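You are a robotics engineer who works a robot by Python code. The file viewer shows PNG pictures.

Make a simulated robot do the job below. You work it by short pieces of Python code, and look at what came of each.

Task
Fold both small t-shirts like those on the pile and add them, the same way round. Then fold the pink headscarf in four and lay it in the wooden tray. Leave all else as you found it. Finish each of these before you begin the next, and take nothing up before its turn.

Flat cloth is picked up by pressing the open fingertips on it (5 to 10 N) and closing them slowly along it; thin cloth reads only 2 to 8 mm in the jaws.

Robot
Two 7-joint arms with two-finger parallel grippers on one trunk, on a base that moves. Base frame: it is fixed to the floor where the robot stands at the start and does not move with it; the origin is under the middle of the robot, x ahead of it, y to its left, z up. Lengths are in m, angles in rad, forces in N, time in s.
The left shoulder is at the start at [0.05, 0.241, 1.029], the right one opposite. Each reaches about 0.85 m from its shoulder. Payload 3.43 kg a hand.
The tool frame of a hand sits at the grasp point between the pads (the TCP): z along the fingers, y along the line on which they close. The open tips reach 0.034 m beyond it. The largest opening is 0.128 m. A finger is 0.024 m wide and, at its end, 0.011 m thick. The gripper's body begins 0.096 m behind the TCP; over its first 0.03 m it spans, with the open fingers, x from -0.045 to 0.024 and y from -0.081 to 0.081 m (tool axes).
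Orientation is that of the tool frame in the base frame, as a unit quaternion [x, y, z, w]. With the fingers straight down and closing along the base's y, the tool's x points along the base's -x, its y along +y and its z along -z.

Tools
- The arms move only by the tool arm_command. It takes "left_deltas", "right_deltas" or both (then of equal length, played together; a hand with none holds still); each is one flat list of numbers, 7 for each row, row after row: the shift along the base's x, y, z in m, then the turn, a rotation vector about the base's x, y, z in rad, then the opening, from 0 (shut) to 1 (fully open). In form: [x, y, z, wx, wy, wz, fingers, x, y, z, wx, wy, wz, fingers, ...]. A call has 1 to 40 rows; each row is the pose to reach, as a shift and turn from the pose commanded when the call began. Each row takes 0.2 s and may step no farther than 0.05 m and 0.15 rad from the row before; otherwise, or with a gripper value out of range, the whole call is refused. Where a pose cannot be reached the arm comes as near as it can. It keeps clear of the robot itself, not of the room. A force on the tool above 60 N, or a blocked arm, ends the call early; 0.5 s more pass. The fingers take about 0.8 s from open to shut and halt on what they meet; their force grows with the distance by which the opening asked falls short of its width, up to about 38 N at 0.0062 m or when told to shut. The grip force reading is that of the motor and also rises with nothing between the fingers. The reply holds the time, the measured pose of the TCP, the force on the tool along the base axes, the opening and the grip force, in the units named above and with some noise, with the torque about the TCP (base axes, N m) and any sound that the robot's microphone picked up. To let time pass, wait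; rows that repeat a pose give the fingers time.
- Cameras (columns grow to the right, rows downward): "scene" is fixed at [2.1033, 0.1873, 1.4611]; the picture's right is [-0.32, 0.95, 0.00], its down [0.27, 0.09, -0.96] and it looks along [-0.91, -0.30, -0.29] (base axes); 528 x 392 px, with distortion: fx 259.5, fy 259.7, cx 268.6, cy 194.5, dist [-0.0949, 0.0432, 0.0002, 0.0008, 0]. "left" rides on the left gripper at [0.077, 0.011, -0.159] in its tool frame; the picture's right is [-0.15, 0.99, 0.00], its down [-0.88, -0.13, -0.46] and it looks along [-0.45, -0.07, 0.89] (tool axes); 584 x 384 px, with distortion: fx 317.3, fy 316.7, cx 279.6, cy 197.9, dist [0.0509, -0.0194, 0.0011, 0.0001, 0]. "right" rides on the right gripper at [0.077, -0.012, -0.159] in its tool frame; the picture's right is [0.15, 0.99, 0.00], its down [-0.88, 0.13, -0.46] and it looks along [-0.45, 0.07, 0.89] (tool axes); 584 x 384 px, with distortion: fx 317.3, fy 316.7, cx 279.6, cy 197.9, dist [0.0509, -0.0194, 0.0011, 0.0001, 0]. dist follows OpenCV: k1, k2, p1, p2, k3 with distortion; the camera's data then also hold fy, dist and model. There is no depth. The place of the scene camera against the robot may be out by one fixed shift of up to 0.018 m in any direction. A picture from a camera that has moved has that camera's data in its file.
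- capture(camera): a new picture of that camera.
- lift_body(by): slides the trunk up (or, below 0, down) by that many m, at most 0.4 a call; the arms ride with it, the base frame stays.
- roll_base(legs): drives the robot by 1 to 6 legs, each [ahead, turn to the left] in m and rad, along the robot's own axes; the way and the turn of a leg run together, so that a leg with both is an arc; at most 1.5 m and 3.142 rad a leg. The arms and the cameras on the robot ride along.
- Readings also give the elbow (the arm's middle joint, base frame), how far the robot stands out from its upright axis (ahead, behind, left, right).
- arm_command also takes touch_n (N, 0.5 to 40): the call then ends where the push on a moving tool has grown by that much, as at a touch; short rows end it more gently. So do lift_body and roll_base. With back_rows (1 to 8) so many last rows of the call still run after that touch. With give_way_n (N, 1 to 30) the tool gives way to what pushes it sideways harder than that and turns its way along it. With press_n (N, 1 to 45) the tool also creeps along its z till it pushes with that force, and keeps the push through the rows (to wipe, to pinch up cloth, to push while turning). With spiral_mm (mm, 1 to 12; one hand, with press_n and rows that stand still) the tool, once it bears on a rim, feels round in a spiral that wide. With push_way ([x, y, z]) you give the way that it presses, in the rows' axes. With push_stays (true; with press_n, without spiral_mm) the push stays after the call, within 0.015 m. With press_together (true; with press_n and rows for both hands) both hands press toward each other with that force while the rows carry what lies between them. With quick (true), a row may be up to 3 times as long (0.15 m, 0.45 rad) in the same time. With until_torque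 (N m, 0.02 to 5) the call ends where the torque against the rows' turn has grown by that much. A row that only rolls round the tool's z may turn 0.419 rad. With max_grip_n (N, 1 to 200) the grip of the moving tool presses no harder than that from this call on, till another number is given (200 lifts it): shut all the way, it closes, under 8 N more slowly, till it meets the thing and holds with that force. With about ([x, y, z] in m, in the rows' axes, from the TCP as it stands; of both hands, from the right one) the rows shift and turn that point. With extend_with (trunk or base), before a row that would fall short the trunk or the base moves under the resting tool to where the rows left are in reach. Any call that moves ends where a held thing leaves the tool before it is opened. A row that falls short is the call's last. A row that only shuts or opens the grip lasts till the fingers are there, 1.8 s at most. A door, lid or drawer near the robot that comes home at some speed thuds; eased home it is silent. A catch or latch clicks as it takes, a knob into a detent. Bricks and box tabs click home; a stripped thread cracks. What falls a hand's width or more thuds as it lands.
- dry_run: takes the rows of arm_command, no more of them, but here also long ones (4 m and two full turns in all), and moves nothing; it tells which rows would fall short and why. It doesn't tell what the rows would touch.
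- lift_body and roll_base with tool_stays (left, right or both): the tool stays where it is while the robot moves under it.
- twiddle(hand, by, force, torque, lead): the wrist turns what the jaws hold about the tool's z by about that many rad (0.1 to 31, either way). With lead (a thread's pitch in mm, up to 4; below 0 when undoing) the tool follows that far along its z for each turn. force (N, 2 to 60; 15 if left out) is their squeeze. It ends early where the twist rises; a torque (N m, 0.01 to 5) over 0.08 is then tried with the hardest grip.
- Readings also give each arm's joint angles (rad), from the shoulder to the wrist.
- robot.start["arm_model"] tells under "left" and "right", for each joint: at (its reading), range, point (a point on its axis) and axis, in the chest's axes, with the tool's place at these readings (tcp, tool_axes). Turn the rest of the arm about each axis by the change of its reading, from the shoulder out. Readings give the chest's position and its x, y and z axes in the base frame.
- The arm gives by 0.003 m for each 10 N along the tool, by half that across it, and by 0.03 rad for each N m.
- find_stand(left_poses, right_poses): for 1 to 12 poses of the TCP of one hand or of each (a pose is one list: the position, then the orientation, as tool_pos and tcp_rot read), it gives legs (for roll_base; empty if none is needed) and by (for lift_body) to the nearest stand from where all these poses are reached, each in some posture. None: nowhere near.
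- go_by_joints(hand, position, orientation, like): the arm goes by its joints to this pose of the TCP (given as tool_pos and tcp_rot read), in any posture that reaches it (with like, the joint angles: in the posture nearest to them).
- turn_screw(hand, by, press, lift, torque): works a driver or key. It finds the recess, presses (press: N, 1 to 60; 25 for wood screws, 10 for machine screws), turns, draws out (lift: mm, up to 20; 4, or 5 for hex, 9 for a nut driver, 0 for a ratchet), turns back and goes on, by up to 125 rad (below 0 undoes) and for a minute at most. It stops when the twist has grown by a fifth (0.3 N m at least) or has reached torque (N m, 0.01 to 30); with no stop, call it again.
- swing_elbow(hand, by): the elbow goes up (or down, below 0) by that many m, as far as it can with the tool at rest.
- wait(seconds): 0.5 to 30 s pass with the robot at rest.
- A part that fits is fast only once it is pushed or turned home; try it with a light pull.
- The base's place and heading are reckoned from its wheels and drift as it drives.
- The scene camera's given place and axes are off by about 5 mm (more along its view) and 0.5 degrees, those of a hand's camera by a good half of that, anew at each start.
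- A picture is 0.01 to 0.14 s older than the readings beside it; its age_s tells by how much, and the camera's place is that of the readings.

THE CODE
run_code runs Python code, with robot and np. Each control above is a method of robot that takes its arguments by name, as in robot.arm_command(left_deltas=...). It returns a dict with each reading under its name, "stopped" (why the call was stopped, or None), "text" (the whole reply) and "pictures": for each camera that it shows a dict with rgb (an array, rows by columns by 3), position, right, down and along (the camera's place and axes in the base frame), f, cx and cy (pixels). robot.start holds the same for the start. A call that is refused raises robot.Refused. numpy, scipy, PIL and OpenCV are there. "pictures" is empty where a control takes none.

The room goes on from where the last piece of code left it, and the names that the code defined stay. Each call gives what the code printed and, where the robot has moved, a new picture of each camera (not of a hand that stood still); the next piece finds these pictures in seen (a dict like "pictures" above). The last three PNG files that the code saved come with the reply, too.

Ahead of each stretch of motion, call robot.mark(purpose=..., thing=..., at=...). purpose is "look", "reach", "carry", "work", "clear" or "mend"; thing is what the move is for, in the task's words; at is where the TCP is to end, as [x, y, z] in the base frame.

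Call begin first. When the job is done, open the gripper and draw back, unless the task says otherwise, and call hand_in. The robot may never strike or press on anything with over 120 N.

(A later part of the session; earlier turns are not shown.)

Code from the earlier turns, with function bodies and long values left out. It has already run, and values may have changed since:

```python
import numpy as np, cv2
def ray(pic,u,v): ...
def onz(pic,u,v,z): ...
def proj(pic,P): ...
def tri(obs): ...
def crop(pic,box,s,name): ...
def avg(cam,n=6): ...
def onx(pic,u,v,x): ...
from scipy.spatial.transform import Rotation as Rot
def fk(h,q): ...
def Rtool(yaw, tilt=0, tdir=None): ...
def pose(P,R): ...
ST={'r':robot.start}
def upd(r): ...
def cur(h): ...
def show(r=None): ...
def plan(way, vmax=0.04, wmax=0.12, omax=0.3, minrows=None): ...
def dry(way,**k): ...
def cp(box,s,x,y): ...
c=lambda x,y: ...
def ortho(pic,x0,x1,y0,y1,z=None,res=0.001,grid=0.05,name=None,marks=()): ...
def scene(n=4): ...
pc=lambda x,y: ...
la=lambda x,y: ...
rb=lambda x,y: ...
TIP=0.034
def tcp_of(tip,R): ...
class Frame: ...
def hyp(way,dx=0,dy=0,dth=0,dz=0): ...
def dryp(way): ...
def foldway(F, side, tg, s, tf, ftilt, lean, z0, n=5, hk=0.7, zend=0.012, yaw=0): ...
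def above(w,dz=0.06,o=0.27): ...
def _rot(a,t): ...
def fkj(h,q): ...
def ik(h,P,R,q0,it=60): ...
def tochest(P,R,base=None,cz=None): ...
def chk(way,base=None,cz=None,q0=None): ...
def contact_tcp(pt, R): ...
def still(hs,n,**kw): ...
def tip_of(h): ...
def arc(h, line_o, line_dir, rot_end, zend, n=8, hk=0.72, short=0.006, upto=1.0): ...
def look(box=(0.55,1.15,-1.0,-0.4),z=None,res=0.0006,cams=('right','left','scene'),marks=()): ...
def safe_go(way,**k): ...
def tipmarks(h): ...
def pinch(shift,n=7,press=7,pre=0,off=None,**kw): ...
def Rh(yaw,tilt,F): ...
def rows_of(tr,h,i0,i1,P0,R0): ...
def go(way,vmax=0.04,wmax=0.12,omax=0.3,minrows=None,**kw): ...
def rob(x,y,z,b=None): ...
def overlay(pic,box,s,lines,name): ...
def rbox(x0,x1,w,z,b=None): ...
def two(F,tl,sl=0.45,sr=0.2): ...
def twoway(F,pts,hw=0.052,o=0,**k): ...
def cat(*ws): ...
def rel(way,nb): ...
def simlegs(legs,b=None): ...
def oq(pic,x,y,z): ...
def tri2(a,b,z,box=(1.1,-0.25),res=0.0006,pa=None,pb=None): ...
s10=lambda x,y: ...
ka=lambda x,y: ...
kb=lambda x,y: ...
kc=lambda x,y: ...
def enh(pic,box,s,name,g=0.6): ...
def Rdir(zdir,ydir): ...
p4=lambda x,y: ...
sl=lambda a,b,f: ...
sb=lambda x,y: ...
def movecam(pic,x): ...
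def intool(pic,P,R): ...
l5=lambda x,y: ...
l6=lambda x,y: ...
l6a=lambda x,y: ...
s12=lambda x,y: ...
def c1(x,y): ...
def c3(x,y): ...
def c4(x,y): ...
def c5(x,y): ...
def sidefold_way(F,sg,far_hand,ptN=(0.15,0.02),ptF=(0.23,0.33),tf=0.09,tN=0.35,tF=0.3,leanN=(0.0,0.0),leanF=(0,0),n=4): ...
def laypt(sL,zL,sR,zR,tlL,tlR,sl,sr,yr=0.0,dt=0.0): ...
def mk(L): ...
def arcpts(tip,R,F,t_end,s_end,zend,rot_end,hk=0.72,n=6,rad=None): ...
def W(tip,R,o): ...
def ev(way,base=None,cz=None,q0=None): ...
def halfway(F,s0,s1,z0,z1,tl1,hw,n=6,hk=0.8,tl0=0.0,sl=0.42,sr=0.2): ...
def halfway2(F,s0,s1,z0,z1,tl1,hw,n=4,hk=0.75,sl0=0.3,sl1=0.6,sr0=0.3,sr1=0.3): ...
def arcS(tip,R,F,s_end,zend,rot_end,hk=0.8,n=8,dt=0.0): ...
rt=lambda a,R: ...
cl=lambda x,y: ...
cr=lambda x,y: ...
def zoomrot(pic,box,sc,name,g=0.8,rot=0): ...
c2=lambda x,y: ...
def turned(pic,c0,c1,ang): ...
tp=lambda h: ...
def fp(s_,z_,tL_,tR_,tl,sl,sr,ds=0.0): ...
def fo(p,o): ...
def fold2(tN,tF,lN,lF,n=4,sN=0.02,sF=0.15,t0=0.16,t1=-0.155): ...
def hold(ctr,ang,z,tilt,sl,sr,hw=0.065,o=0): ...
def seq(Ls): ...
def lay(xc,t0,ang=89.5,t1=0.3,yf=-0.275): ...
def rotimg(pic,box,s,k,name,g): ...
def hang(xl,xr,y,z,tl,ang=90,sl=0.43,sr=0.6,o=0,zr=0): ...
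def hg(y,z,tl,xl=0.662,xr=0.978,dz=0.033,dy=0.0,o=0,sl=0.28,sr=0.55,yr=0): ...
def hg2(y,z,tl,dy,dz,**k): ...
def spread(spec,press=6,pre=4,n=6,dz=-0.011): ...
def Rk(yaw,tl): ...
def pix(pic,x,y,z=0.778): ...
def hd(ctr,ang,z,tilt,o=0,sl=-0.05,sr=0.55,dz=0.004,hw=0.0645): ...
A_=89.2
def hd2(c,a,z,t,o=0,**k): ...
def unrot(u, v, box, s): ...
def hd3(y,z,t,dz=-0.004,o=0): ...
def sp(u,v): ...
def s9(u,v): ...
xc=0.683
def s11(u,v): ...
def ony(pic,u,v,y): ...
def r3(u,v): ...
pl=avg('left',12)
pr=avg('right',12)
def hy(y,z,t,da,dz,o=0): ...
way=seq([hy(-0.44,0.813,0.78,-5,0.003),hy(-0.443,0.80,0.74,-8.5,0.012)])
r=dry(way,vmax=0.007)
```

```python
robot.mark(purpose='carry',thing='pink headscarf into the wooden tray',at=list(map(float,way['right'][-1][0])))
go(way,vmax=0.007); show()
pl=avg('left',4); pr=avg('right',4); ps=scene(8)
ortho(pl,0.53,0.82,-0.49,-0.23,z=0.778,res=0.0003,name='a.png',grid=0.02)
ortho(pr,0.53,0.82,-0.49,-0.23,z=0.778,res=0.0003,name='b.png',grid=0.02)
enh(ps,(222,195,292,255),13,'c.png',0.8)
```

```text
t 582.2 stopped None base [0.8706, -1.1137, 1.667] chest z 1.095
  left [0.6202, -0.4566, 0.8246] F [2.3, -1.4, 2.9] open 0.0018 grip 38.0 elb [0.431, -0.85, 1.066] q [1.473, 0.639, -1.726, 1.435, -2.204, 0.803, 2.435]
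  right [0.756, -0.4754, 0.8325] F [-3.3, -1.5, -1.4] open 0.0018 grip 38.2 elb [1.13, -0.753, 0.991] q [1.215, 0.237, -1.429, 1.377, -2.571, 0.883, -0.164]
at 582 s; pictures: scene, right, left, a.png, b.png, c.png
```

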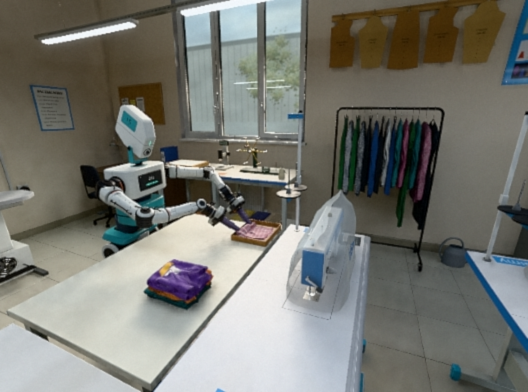

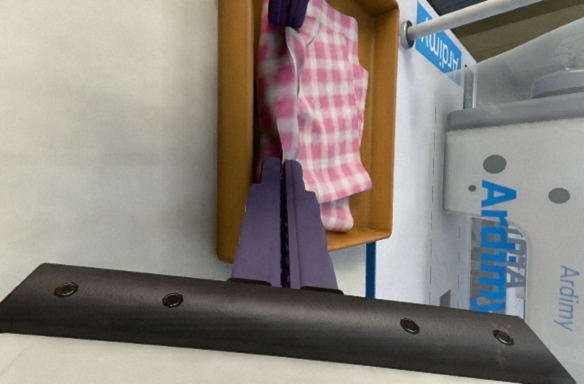

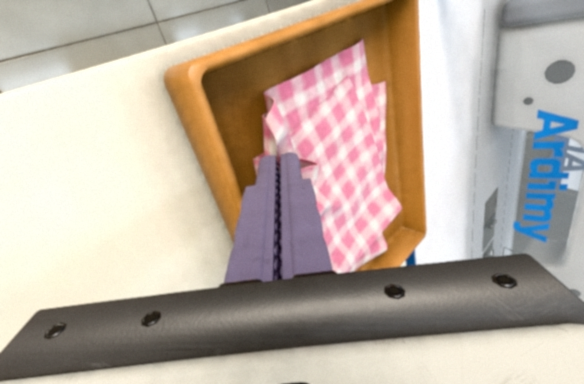

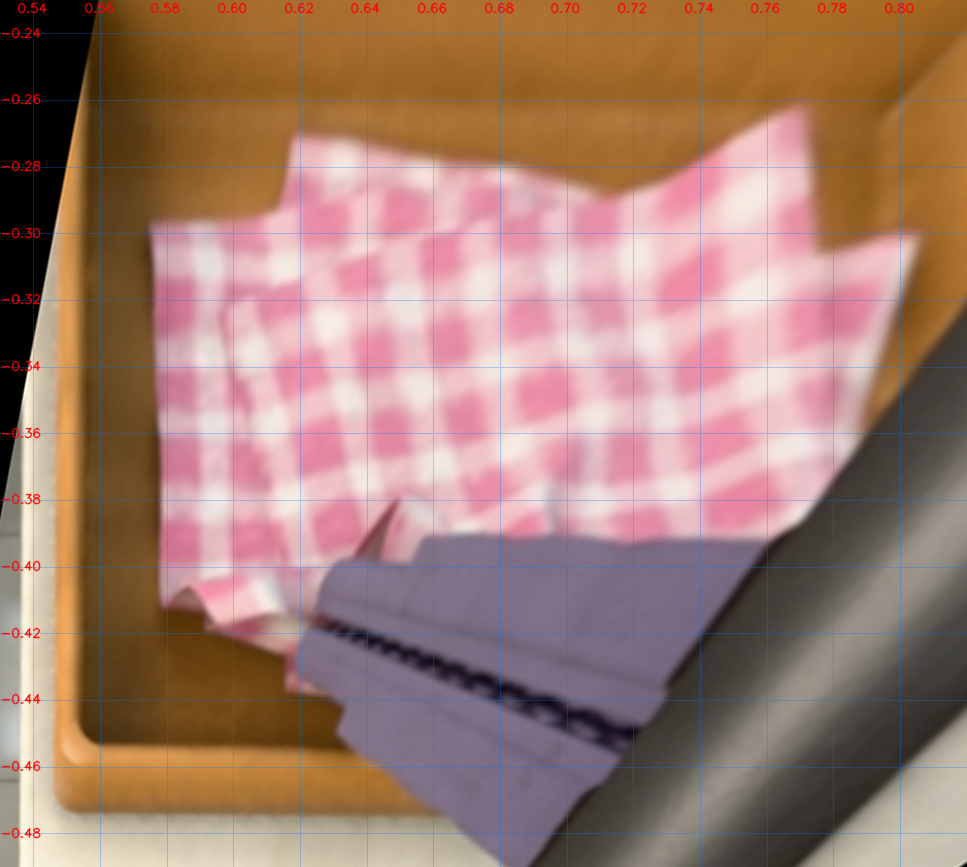

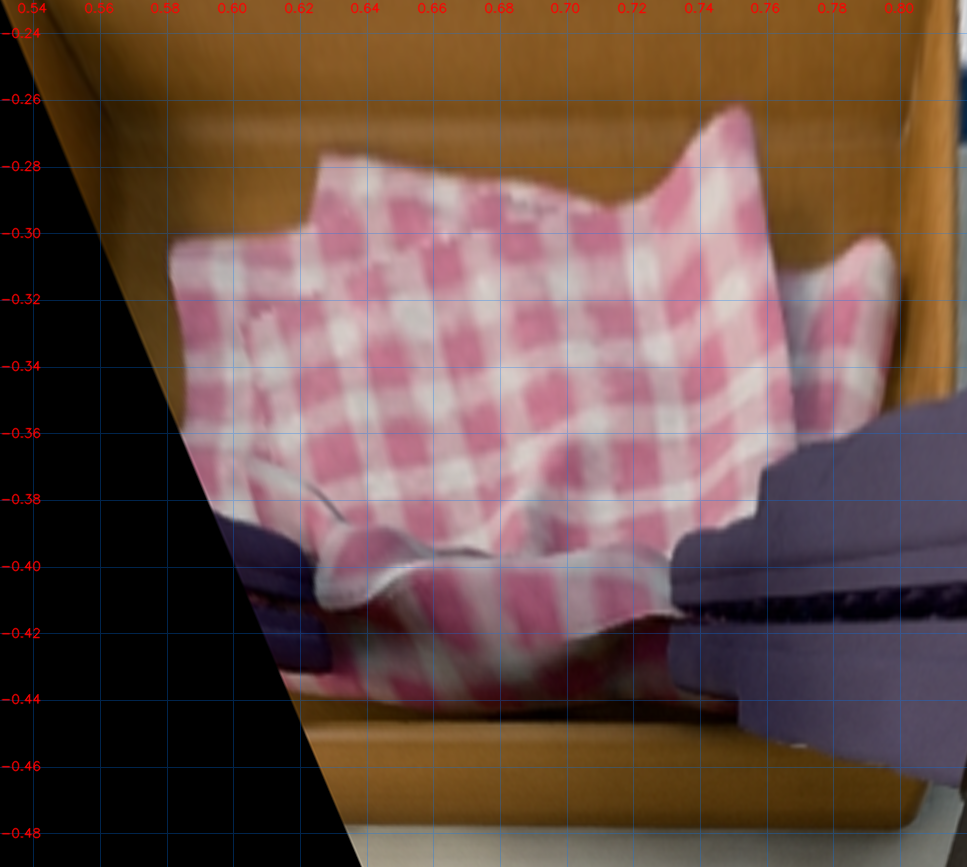

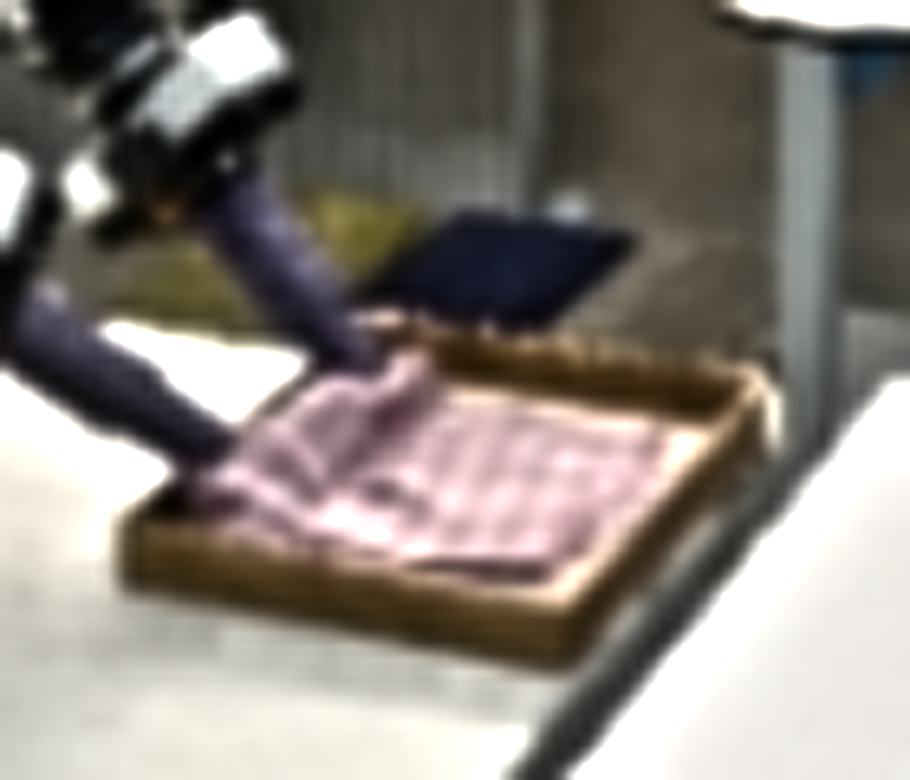

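```python
way={}
for h in ('left','right'):
    P,R=cur(h); ey=R.apply([0,1,0]); ez=R.apply([0,0,1])
    way[h]=[(P+0.007*ey-0.002*ez,R,0.14),(P+0.012*ey-0.035*ez,R,0.2),(P+0.03*ey-0.09*ez+[0,0,0.015],R,0.22)]
r=dry(way,vmax=[0.01,0.015,0.03],minrows=[3,2,2])
if 'every row is in reach' in r['text']:
    robot.mark(purpose='clear',thing='pink headscarf',at=list(map(float,way['right'][-1][0])))
    go(way,vmax=[0.01,0.015,0.03],minrows=[3,2,2]); show()
    pl=avg('left',6); pr=avg('right',6); ps=scene(8)
    ortho(pl,0.53,0.82,-0.49,-0.23,z=0.778,res=0.0003,name='a.png',grid=0.02)
    ortho(pr,0.53,0.82,-0.49,-0.23,z=0.778,res=0.0003,name='b.png',grid=0.02)
    enh(ps,(222,195,292,255),13,'c.png',0.8)
```

```text
8 rows: every row is in reach
t 584.3 stopped None base [0.8706, -1.1137, 1.667] chest z 1.0943
  left [0.6185, -0.4947, 0.927] F [0.4, -0.8, 0.5] open 0.0276 grip 0.1 elb [0.402, -0.875, 1.114] q [1.66, 0.764, -1.674, 1.677, -2.075, 1.002, 2.419]
  right [0.7979, -0.5122, 0.9248] F [-5.5, -0.2, -0.7] open 0.0266 grip 0.2 elb [1.184, -0.75, 1.035] q [1.351, 0.415, -1.363, 1.705, -2.419, 1.094, -0.15]
at 584 s; pictures: scene, right, left, a.png, b.png, c.png
```

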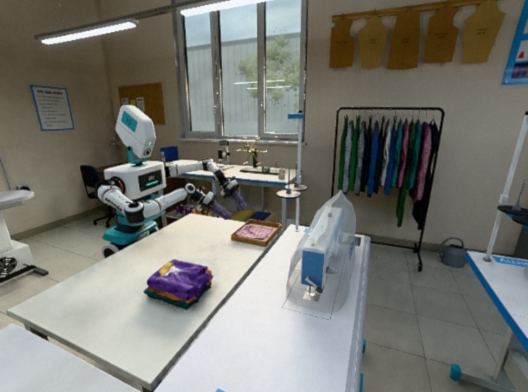

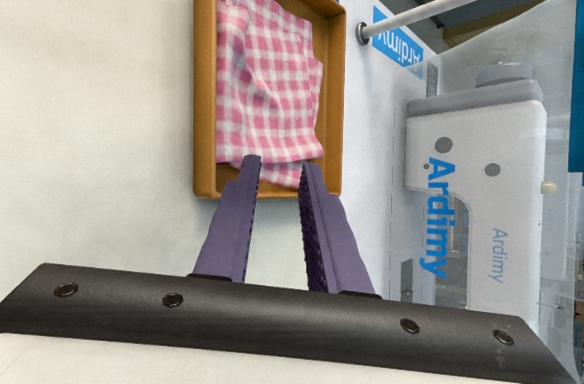

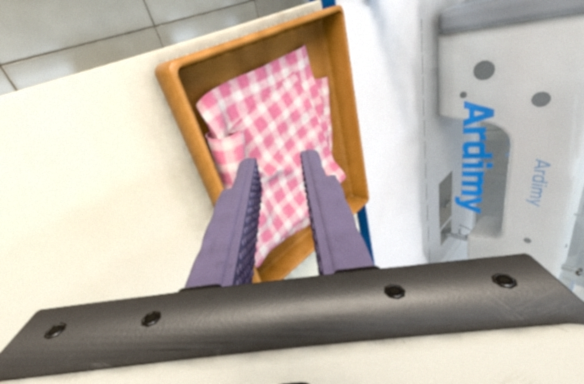

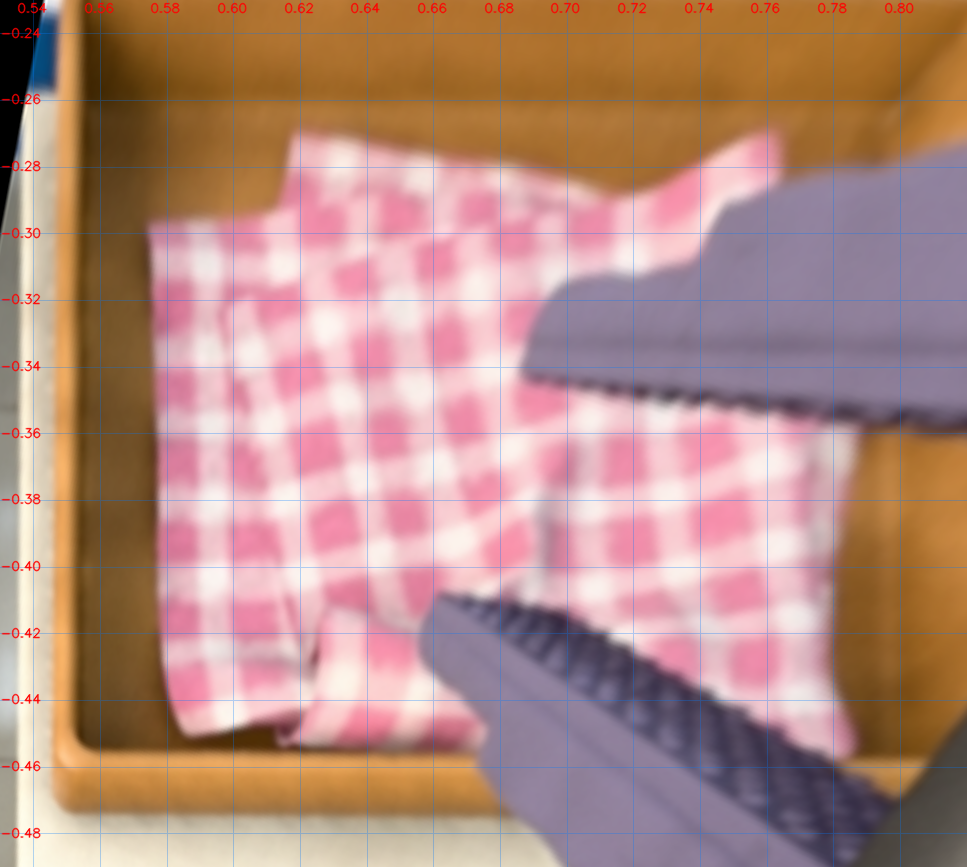

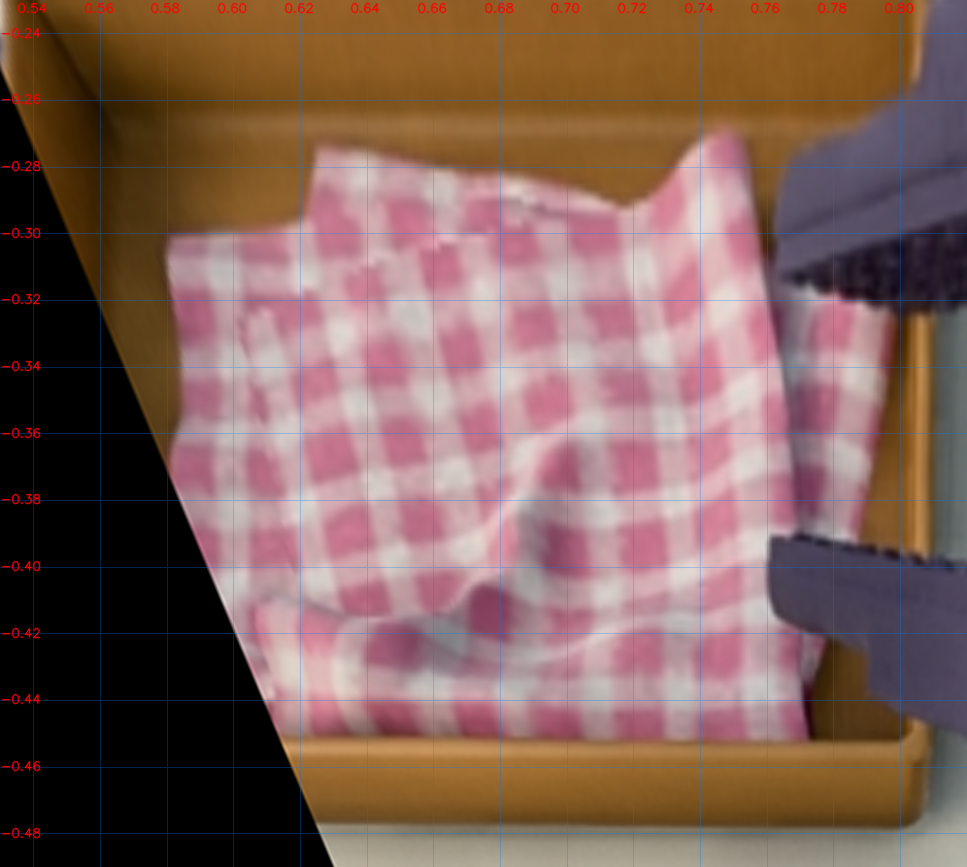

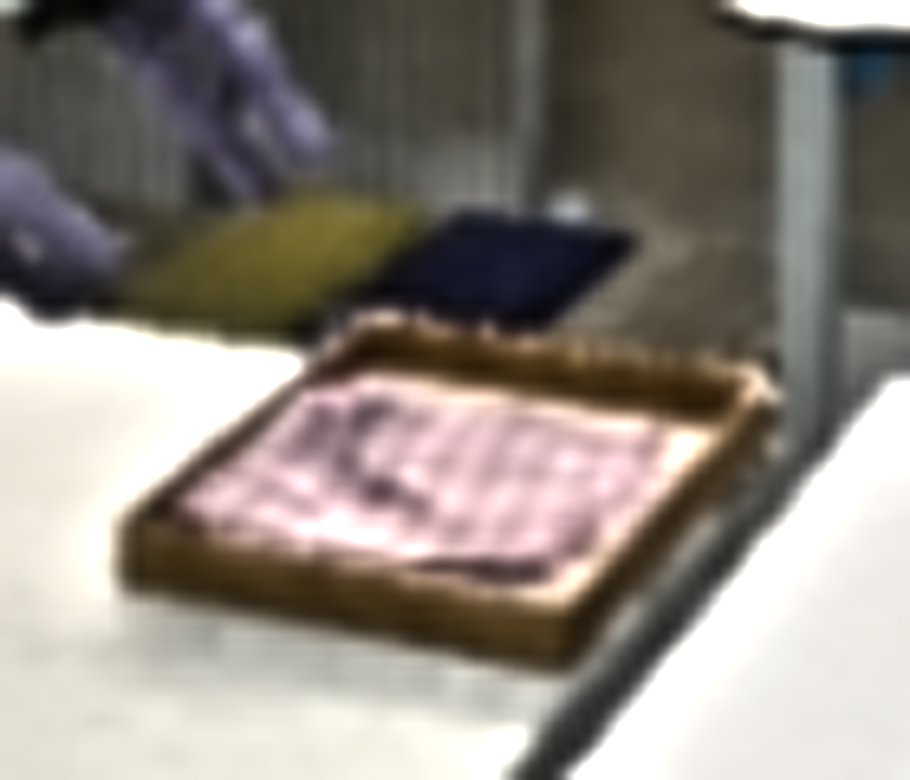

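```python
ps=scene(8)
ps2=dict(ps); ps2['cx']=ps['cx']+2.0; ps2['cy']=ps['cy']+2.2
ortho(ps2,-0.2,1.9,-1.6,0.5,z=0.77,res=0.0025,name='a.png',grid=0.2)
ortho(ps2,-1.2,1.4,-1.9,0.7,z=0.0,res=0.003,name='b.png',grid=0.2)
enh(ps,(60,90,330,290),4,'c.png',0.8)
def pose(tip,R): return [float(x) for x in list(tcp_of(np.array(tip),R))+list(R.as_quat())]
for t in (0.3,0.6,0.8,0.95):
    RLq=Rtool(np.radians(90),t); RRq=Rtool(np.radians(105),t+0.05)
    r=robot.find_stand(left_poses=[pose((0.59,-0.32,0.776),RLq),pose((0.632,-0.293,0.78),RLq)],right_poses=[pose((0.745,-0.29,0.776),RRq),pose((0.785,-0.315,0.78),RRq)])
    print(t,r['text'])
```

```text
0.3 legs: [[0.0, 0.661], [0.8551, 0.0], [0.0, -1.709]]
by: 0.0
0.6 legs: [[0.0, 0.719], [0.7973, 0.0], [0.0, -1.766]]
by: 0.0
0.8 legs: [[0.0, 0.785], [0.7425, 0.0], [0.0, -1.833]]
by: 0.0
0.95 legs: [[0.0, 0.785], [0.7425, 0.0], [0.0, -1.833]]
by: 0.0
at 584 s; pictures: scene, a.png, b.png, c.png
```

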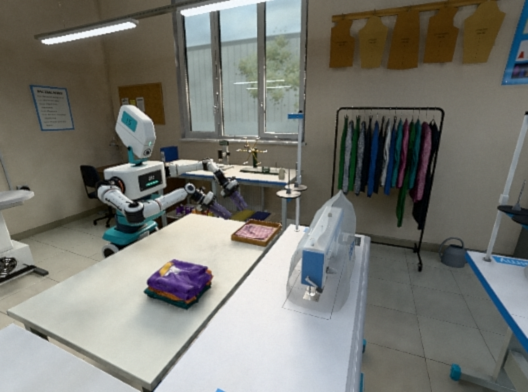

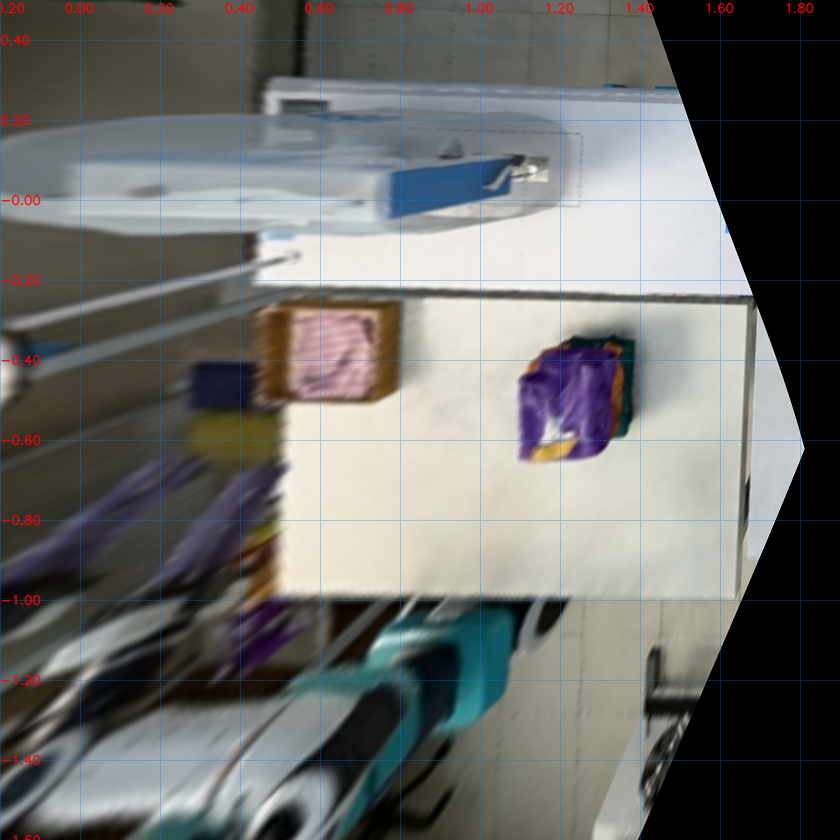

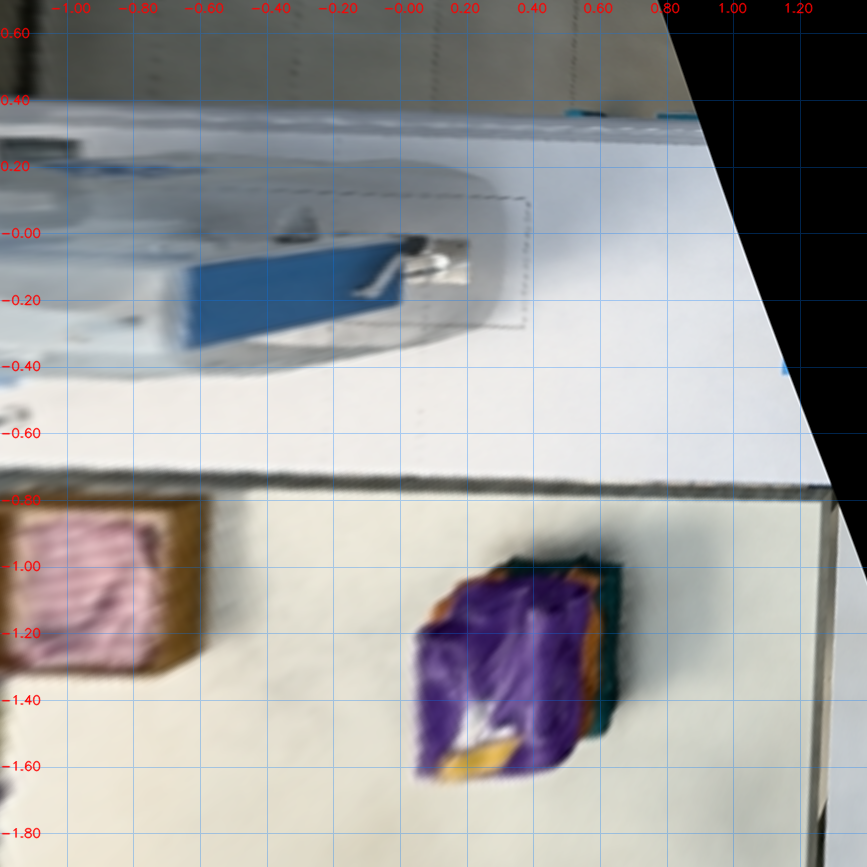

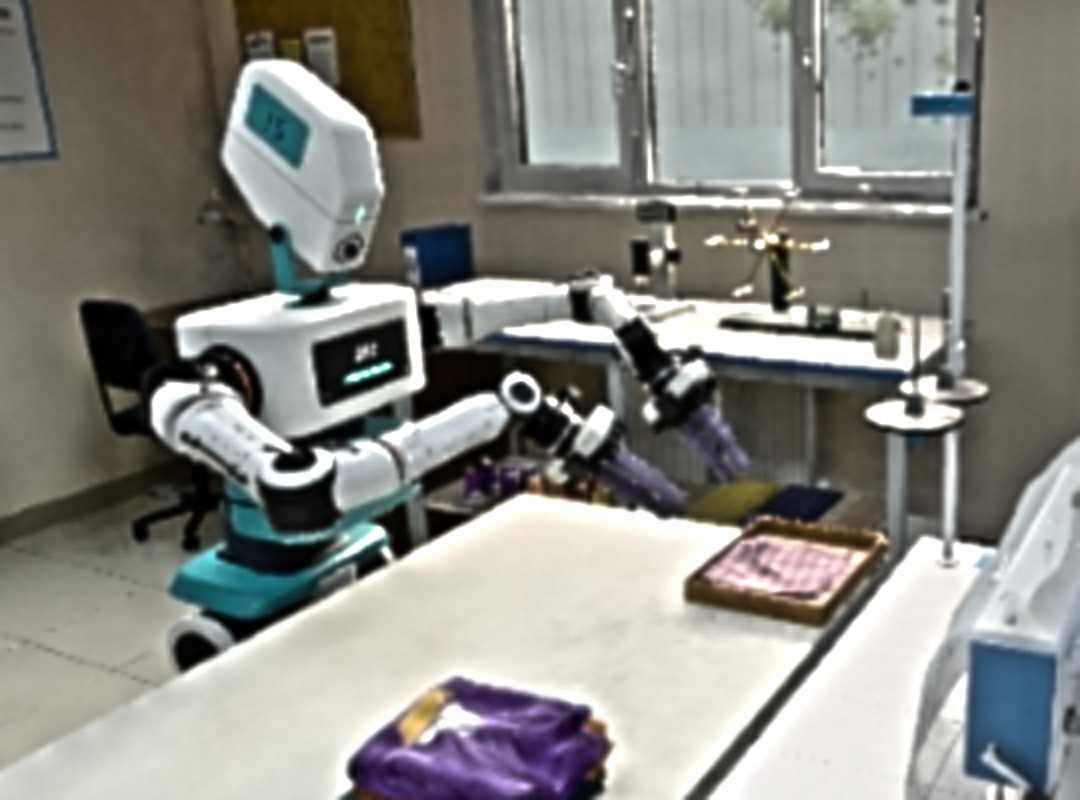

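```python
for nm,p in [('wall a',(60,226)),('wall b',(104,215)),('chair foot',(95,223)),('chair foot',(108,228)),('machine foot',(47,272)),('machine foot',(35,266)),('wheel',(110,258)),('bench leg',(163,232)),('bench leg',(285,232))]:
    print(nm,np.round(onz(ps2,*p,0.0),2))
print('machine table corner',np.round(onz(ps2,35,193,0.78),2))
def sim(b,legs):
    x,y,h=b; out=[]
    for d,t in legs:
        for i in range(20):
            h+=t/40; x+=d/20*np.cos(h); y+=d/20*np.sin(h); h+=t/40; out.append((x,y,h))
    return np.array(out)
b0=ST['r']['robot x, y, heading']
from scipy.optimize import least_squares
tgt=np.array([0.22,-0.64,0.65])
def mk(p): return [[-0.16,0.0],[-0.24,1.35],[p[0],0.0],[p[1],-1.45],[p[2],tgt[2]-(b0[2]+1.35-1.45)]]
s=least_squares(lambda p:np.r_[(sim(b0,mk(p))[-1]-tgt)[:2],0.05*(p[2]-0.36)],[0.5,0.6,0.35]); legs=mk(s.x); T_=sim(b0,legs)
print(np.round(legs,3)); print(np.round(T_[19::10],2))
print('min dist to table corner',np.hypot(T_[:,0]-0.52,T_[:,1]+0.99).min())
# arm pose for the drive = pose over the tray at the new stand
dh=b0[2]-tgt[2]; Rz_=Rot.from_euler('z',dh)
def back(P): return np.r_[b0[:2],0]+Rz_.apply(np.array(P)-np.r_[tgt[:2],0])
RLn=Rtool(0.0,0.3); RRn=Rtool(np.radians(90),0.3)
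wayT={'left':[W(back((0.555,-0.35,0.905)),Rz_*RLn,0.28)],'right':[W(back((0.745,-0.35,0.905)),Rz_*RRn,0.28)]}
print(wayT['left'][0][0],wayT['right'][0][0])
r=dry(wayT,wmax=0.14)
```

```text
wall a [-0.08 -3.84  0.  ]
wall b [-0.65 -3.63  0.  ]
chair foot [-0.36 -3.45  0.  ]
chair foot [-0.29 -3.08  0.  ]
machine foot [ 0.74 -2.67  0.  ]
machine foot [ 0.72 -2.92  0.  ]
wheel [ 0.3 -2.3  0. ]
bench leg [-0.47 -2.24  0.  ]
bench leg [-1.05 -0.68  0.  ]
machine table corner [ 0.59 -2.82  0.78]
[[-0.16   0.   ]
 [-0.24   1.35 ]
 [ 0.626  0.   ]
 [ 0.587 -1.45 ]
 [ 0.36  -0.917]]
[[ 0.89 -1.27  1.67]
 [ 0.94 -1.38  2.34]
 [ 1.04 -1.43  3.02]
 [ 0.73 -1.39  3.02]
 [ 0.42 -1.35  3.02]
 [ 0.17 -1.22  2.29]
 [ 0.06 -0.95  1.57]
 [ 0.11 -0.78  1.11]
 [ 0.22 -0.64  0.65]]
min dist to table corner 0.3742511406773508
[ 0.7948 -0.6848  0.9375] [ 0.9086 -0.5199  0.9375]
18 rows: left hand would fall short: row 12, 13, 14, 15, 16, 17, 18 (row 12: joint 6, 7 at its end (1 is at the shoulder); short by 0.014 m and 0.07 rad; another posture of the arm reaches the last pose; with extend_with the robot looks for a place from which the rows are in reach)
right hand would fall short: row 17, 18 (row 17: joint 7 at its end (1 is at the shoulder); short by 0.004 m and 0.105 rad; another posture of the arm reaches the last pose; with extend_with the robot looks for a place from which the rows are in reach)
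at 584 s; pictures: scene
```

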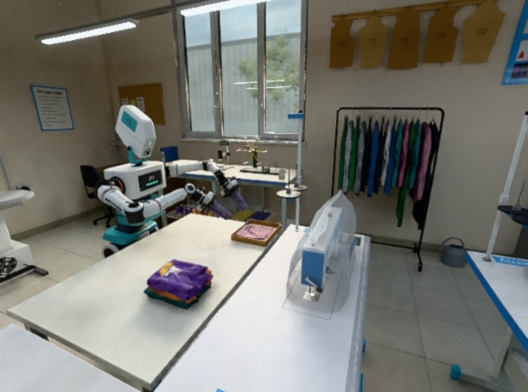

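```python
for z in (0.75,0.85):
    print(z,'bench front right',np.round(onz(ps2,289,182,z),2),'front left',np.round(onz(ps2,180,173,z),2))
RLn=Rtool(np.pi,0.33,0.0); RRn=Rtool(np.radians(-90),0.3,np.radians(90))
print(np.round(RLn.as_matrix().T,2),np.round(RRn.as_matrix().T,2))
wayT={'left':[W(back((0.565,-0.35,0.89)),Rz_*RLn,0.28)],'right':[W(back((0.745,-0.35,0.89)),Rz_*RRn,0.28)]}
r=dry(wayT,wmax=0.14)
# the pinch poses, as seen from the new stand
wayX={'left':wayT['left']+[W(back((0.592,-0.325,0.776)),Rz_*RLn,0.28),W(back((0.61,-0.38,0.90)),Rz_*Rot.from_euler('z',-0.2)*RLn,0),W(back((0.63,-0.298,0.78)),Rz_*Rot.from_euler('z',-0.25)*RLn,0)],
      'right':wayT['right']+[W(back((0.745,-0.287,0.776)),Rz_*RRn,0.28),W(back((0.765,-0.39,0.90)),Rz_*Rot.from_euler('z',-0.2)*RRn,0),W(back((0.785,-0.318,0.78)),Rz_*Rot.from_euler('z',-0.25)*RRn,0)]}
r=dry(wayX,wmax=0.14)
```

```text
0.75 bench front right [-0.81 -0.57  0.75] front left [-0.84 -2.14  0.75]
0.85 bench front right [-0.41 -0.46  0.85] front left [-0.43 -1.81  0.85]
[[ 0.95 -0.    0.32]
 [-0.   -1.   -0.  ]
 [ 0.32  0.   -0.95]] [[-0.    0.96  0.3 ]
 [ 1.    0.    0.  ]
 [ 0.    0.3  -0.96]]
15 rows: every row is in reach
36 rows: every row is in reach
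at 584 s; pictures: scene
```

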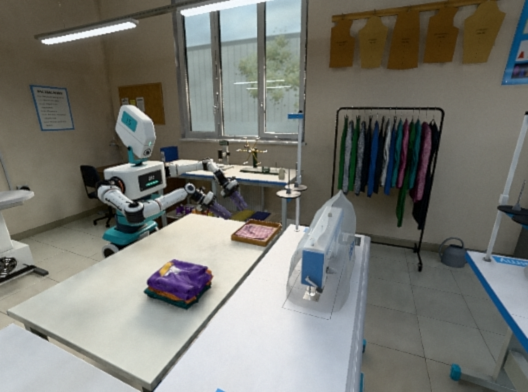

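```python
robot.mark(purpose='mend',thing='pink headscarf: go to the table end to square its upper half in the tray',at=[0.745,-0.36,0.92])
go(wayT,wmax=0.14); show(); print(ST['r']['stands out'])
def mk(p): return [[-0.2,0.0],[-0.24,1.35],[p[0],0.0],[p[1],-1.45],[p[2],tgt[2]-(b0[2]+1.35-1.45)]]
b0=ST['r']['robot x, y, heading']
s=least_squares(lambda p:np.r_[(sim(b0,mk(p))[-1]-tgt)[:2],0.05*(p[2]-0.38)],[0.5,0.6,0.35]); legs=mk(s.x); T_=sim(b0,legs)
print(np.round(legs,3)); print(np.round(T_[19::10],2))
print('min dist to table corner',np.hypot(T_[:,0]-0.52,T_[:,1]+0.99).min())
def rel(P,b): 
    d=np.array(P[:2])-b[:2]; c,s_=np.cos(b[2]),np.sin(b[2]); return np.array([c*d[0]+s_*d[1],-s_*d[0]+c*d[1]])
for nm in ('left_elbow','right_elbow','left_tool_pos','right_tool_pos'):
    q=rel(ST['r'][nm],np.array(b0)); Wd=np.array([[x+np.cos(h)*q[0]-np.sin(h)*q[1],y+np.sin(h)*q[0]+np.cos(h)*q[1]] for x,y,h in T_])
    print(nm,np.round(q,2),'end',np.round(Wd[-1],2),'min x',Wd[:,0].min().round(2),'pole',np.hypot(Wd[:,0]-0.537,Wd[:,1]+0.15).min().round(2))
```

```text
t 587.9 stopped None base [0.8706, -1.1137, 1.667] chest z 1.0941
  left [0.7999, -0.6777, 0.9219] F [0.7, 0.4, 0.6] open 0.0336 grip 0.0 elb [0.475, -0.832, 1.178] q [1.881, 0.475, -1.745, 1.944, -1.571, 1.216, 0.834]
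  right [0.9087, -0.5207, 0.9226] F [-1.2, -0.6, -0.9] open 0.0357 grip 0.0 elb [1.188, -0.746, 1.065] q [1.442, 0.428, -1.178, 1.314, -1.752, 1.562, -0.091]
[0.64, 0.28, 0.42, 0.43]
[[-0.2    0.   ]
 [-0.24   1.35 ]
 [ 0.618  0.   ]
 [ 0.622 -1.45 ]
 [ 0.38  -0.917]]
[[ 0.89 -1.31  1.67]
 [ 0.94 -1.42  2.34]
 [ 1.04 -1.47  3.02]
 [ 0.74 -1.43  3.02]
 [ 0.43 -1.4   3.02]
 [ 0.16 -1.25  2.29]
 [ 0.06 -0.97  1.57]
 [ 0.1  -0.79  1.11]
 [ 0.22 -0.64  0.65]]
min dist to table corner 0.3761092265448838
left_elbow [0.32 0.37] end [ 0.25 -0.16] min x -0.37 pole 0.29
right_elbow [ 0.34 -0.35] end [ 0.7  -0.72] min x 0.14 pole 0.48
left_tool_pos [0.44 0.03] end [ 0.55 -0.35] min x -0.15 pole 0.2
right_tool_pos [ 0.59 -0.09] end [ 0.74 -0.36] min x -0.19 pole 0.16
at 588 s; pictures: scene, right, left
```

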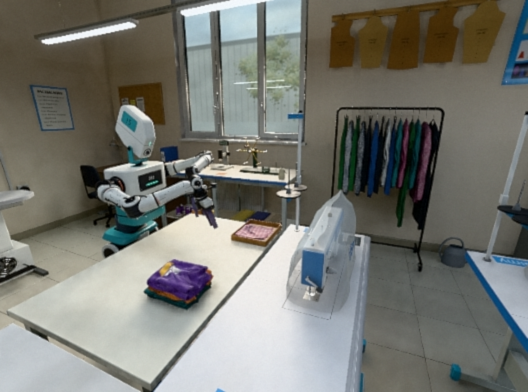

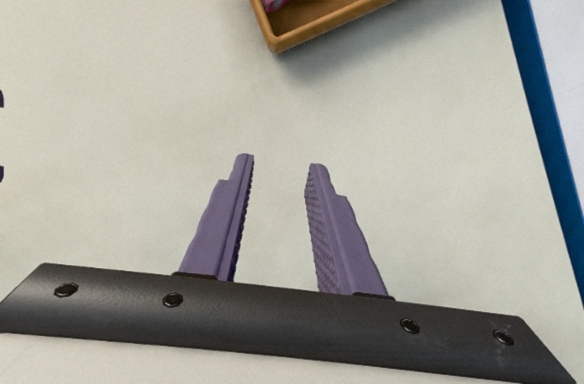

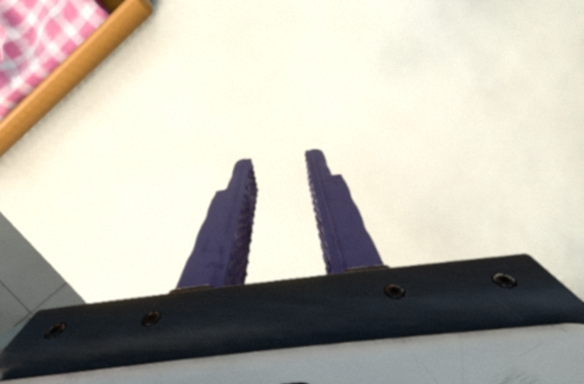

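```python
tgt=np.array([0.21,-0.65,0.65])
def mk(p): return [[-0.2,0.0],[-0.24,1.35],[p[0],0.0],[0.6,-1.35],[p[1],tgt[2]-b0[2]],[0.15,0.0]]
s=least_squares(lambda p:(sim(b0,mk(p))[-1]-tgt)[:2],[0.6,0.3]); legs=[[float(a),float(b)] for a,b in mk(s.x)]; T_=sim(b0,legs)
print(np.round(legs,3)); print(np.round(T_[19::10],2))
print('min dist to table corner',np.hypot(T_[40:,0]-0.52,T_[40:,1]+0.99).min())
ok=True
for nm in ('left_elbow','right_elbow','left_tool_pos','right_tool_pos'):
    q=rel(ST['r'][nm],np.array(b0)); Wd=np.array([[x+np.cos(h)*q[0]-np.sin(h)*q[1],y+np.sin(h)*q[0]+np.cos(h)*q[1]] for x,y,h in T_])
    dp=np.hypot(Wd[:,0]-0.537,Wd[:,1]+0.15).min(); ok&=dp>0.2
    print(nm,np.round(q,2),'end',np.round(Wd[-1],2),'min x',Wd[:,0].min().round(2),'pole',dp.round(2))
if ok:
    r=upd(robot.roll_base(legs=legs)); show()
```

```text
[[-0.2    0.   ]
 [-0.24   1.35 ]
 [ 0.681  0.   ]
 [ 0.6   -1.35 ]
 [ 0.283 -1.017]
 [ 0.15   0.   ]]
[[ 0.89 -1.31  1.67]
 [ 0.94 -1.42  2.34]
 [ 1.04 -1.47  3.02]
 [ 0.71 -1.43  3.02]
 [ 0.37 -1.39  3.02]
 [ 0.11 -1.26  2.34]
 [-0.02 -0.99  1.67]
 [ 0.   -0.85  1.16]
 [ 0.09 -0.74  0.65]
 [ 0.15 -0.7   0.65]
 [ 0.21 -0.65  0.65]]
min dist to table corner 0.413190437607969
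left_elbow [0.32 0.37] end [ 0.24 -0.17] min x -0.45 pole 0.3
right_elbow [ 0.34 -0.35] end [ 0.69 -0.73] min x 0.08 pole 0.52
left_tool_pos [0.44 0.03] end [ 0.54 -0.36] min x -0.22 pole 0.21
right_tool_pos [ 0.59 -0.09] end [ 0.73 -0.37] min x -0.26 pole 0.24
t 603.0 stopped stopped in leg 4: the robot was blocked (the scanner: something stands in an arm's way); the commanded pose is now the measured one base [0.0272, -1.2012, 2.086] chest z 1.0941
  left [-0.2151, -0.8279, 0.9218] F [0.4, -0.5, 0.5] open 0.0336 grip 0.0 elb [-0.45, -1.101, 1.177] q [1.88, 0.475, -1.744, 1.943, -1.571, 1.216, 0.836]
  right [-0.1794, -0.6406, 0.9224] F [-1.8, -2.1, -1.0] open 0.0357 grip 0.1 elb [0.167, -0.734, 1.065] q [1.443, 0.428, -1.178, 1.312, -1.752, 1.56, -0.091]
at 603 s; pictures: scene, right, left
```

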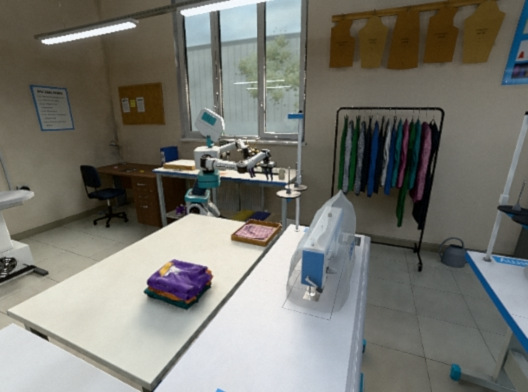

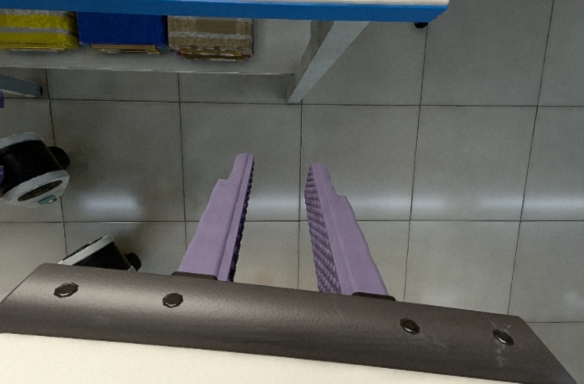

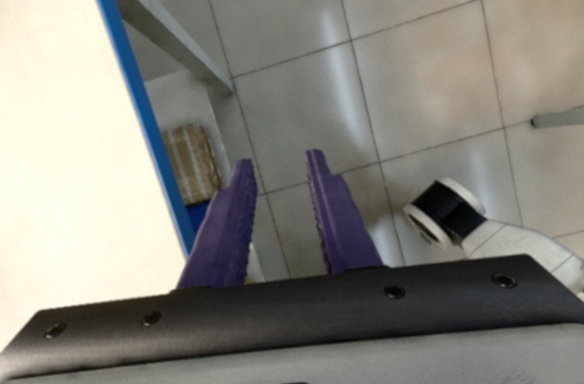

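```python
print(ST['r']['text'])
pl=avg('left',3); pr=avg('right',3); ps=scene(8)
ps2=dict(ps); ps2['cx']=ps['cx']+2.0; ps2['cy']=ps['cy']+2.2
enh(ps,(145,100,315,240),6,'a.png',0.8)
print('corner',tri([(pr,449,5),(ps2,289,182)]))
for z in (0.8,0.85,0.88,0.9,0.92):
    print(z,'R',np.round(onz(pr,449,5,z),3),np.round(onz(pr,200,0,z),3),'L',np.round(onz(pl,97,0,z),3),np.round(onz(pl,180,250,z),3),'S',np.round(onz(ps2,289,182,z),3),np.round(onz(ps2,156,170,z),3))
print('leg foot R',np.round(onz(pr,293,100,0),3),'L',np.round(onz(pl,228,92,0),3), 'table foot L',np.round(onz(pl,532,122,0),3))
print('wheels R',np.round(onz(pr,35,170,0.07),3),np.round(onz(pr,100,255,0.07),3),'L',np.round(onz(pl,445,212,0.07),3))
print(tip_of('left'),tip_of('right'),pl['position'],pr['position'])
ortho(pl,-1.0,0.9,-1.6,0.1,z=0.0,res=0.002,name='b.png',grid=0.2)
ortho(pr,-1.0,0.9,-1.6,0.1,z=0.0,res=0.002,name='c.png',grid=0.2)
```

```text
t: 603.0
left_tool_pos: [-0.2151, -0.8279, 0.9218]
left_tcp_rot: [0.744, 0.648, 0.124, -0.108]
left_force: [0.4, -0.5, 0.5]
left_wrist_torque: [0.04, -0.03, 0.19]
left_opening: 0.0336
left_grip_force: 0.0
left_joint angles: [1.88, 0.475, -1.744, 1.943, -1.571, 1.216, 0.836]
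left_elbow: [-0.45, -1.101, 1.177]
right_tool_pos: [-0.1794, -0.6406, 0.9224]
right_tcp_rot: [0.064, 0.986, 0.012, -0.152]
right_force: [-1.8, -2.1, -1.0]
right_wrist_torque: [0.3, 0.06, -0.18]
right_opening: 0.0357
right_grip_force: 0.1
right_joint angles: [1.443, 0.428, -1.178, 1.312, -1.752, 1.56, -0.091]
right_elbow: [0.167, -0.734, 1.065]
trunk travel left (down, up): [-0.265, 0.136]
robot x, y, heading: [0.0272, -1.2012, 2.086]
stands out: [0.64, 0.28, 0.42, 0.42]
chest position: [0.0268, -1.2022, 1.0941]
chest axes: [[-0.492, 0.8706, 0.0], [-0.8706, -0.492, 0.0], [0.0, 0.0, 1.0]]
stops so far: 2
stopped in leg 4: the robot was blocked (the scanner: something stands in an arm's way); the commanded pose is now the measured one
corner (array([-0.3281, -0.4723,  0.8454]), [array([ 60.7, -33.2]), array([-3.4,  2.2])])
0.8 R [-0.324 -0.49   0.8  ] [-0.323 -0.703  0.8  ] L [-0.332 -0.636  0.8  ] [-0.335 -0.871  0.8  ] S [-0.613 -0.518  0.8  ] [-0.7  -2.44  0.8 ]
0.85 R [-0.304 -0.517  0.85 ] [-0.303 -0.694  0.85 ] L [-0.31  -0.665  0.85 ] [-0.313 -0.86   0.85 ] S [-0.411 -0.461  0.85 ] [-0.491 -2.236  0.85 ]
0.88 R [-0.292 -0.533  0.88 ] [-0.291 -0.689  0.88 ] L [-0.297 -0.682  0.88 ] [-0.299 -0.854  0.88 ] S [-0.29  -0.427  0.88 ] [-0.366 -2.114  0.88 ]
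0.9 R [-0.284 -0.543  0.9  ] [-0.283 -0.685  0.9  ] L [-0.288 -0.694  0.9  ] [-0.29 -0.85  0.9 ] S [-0.209 -0.405  0.9  ] [-0.282 -2.032  0.9  ]
0.92 R [-0.276 -0.554  0.92 ] [-0.276 -0.681  0.92 ] L [-0.28  -0.705  0.92 ] [-0.281 -0.846  0.92 ] S [-0.128 -0.382  0.92 ] [-0.199 -1.951  0.92 ]
leg foot R [-0.346 -0.555  0.   ] L [-0.363 -0.559  0.   ] table foot L [ 0.55  -0.929  0.   ]
wheels R [-0.113 -1.351  0.07 ] [ 0.163 -1.184  0.07 ] L [ 0.207 -1.125  0.07 ]
[-0.2136 -0.817   0.8896] [-0.1895 -0.6391  0.89  ] [-0.2011 -0.8084  1.0981] [-0.206  -0.6491  1.0978]
at 603 s; pictures: a.png, b.png, c.png
```

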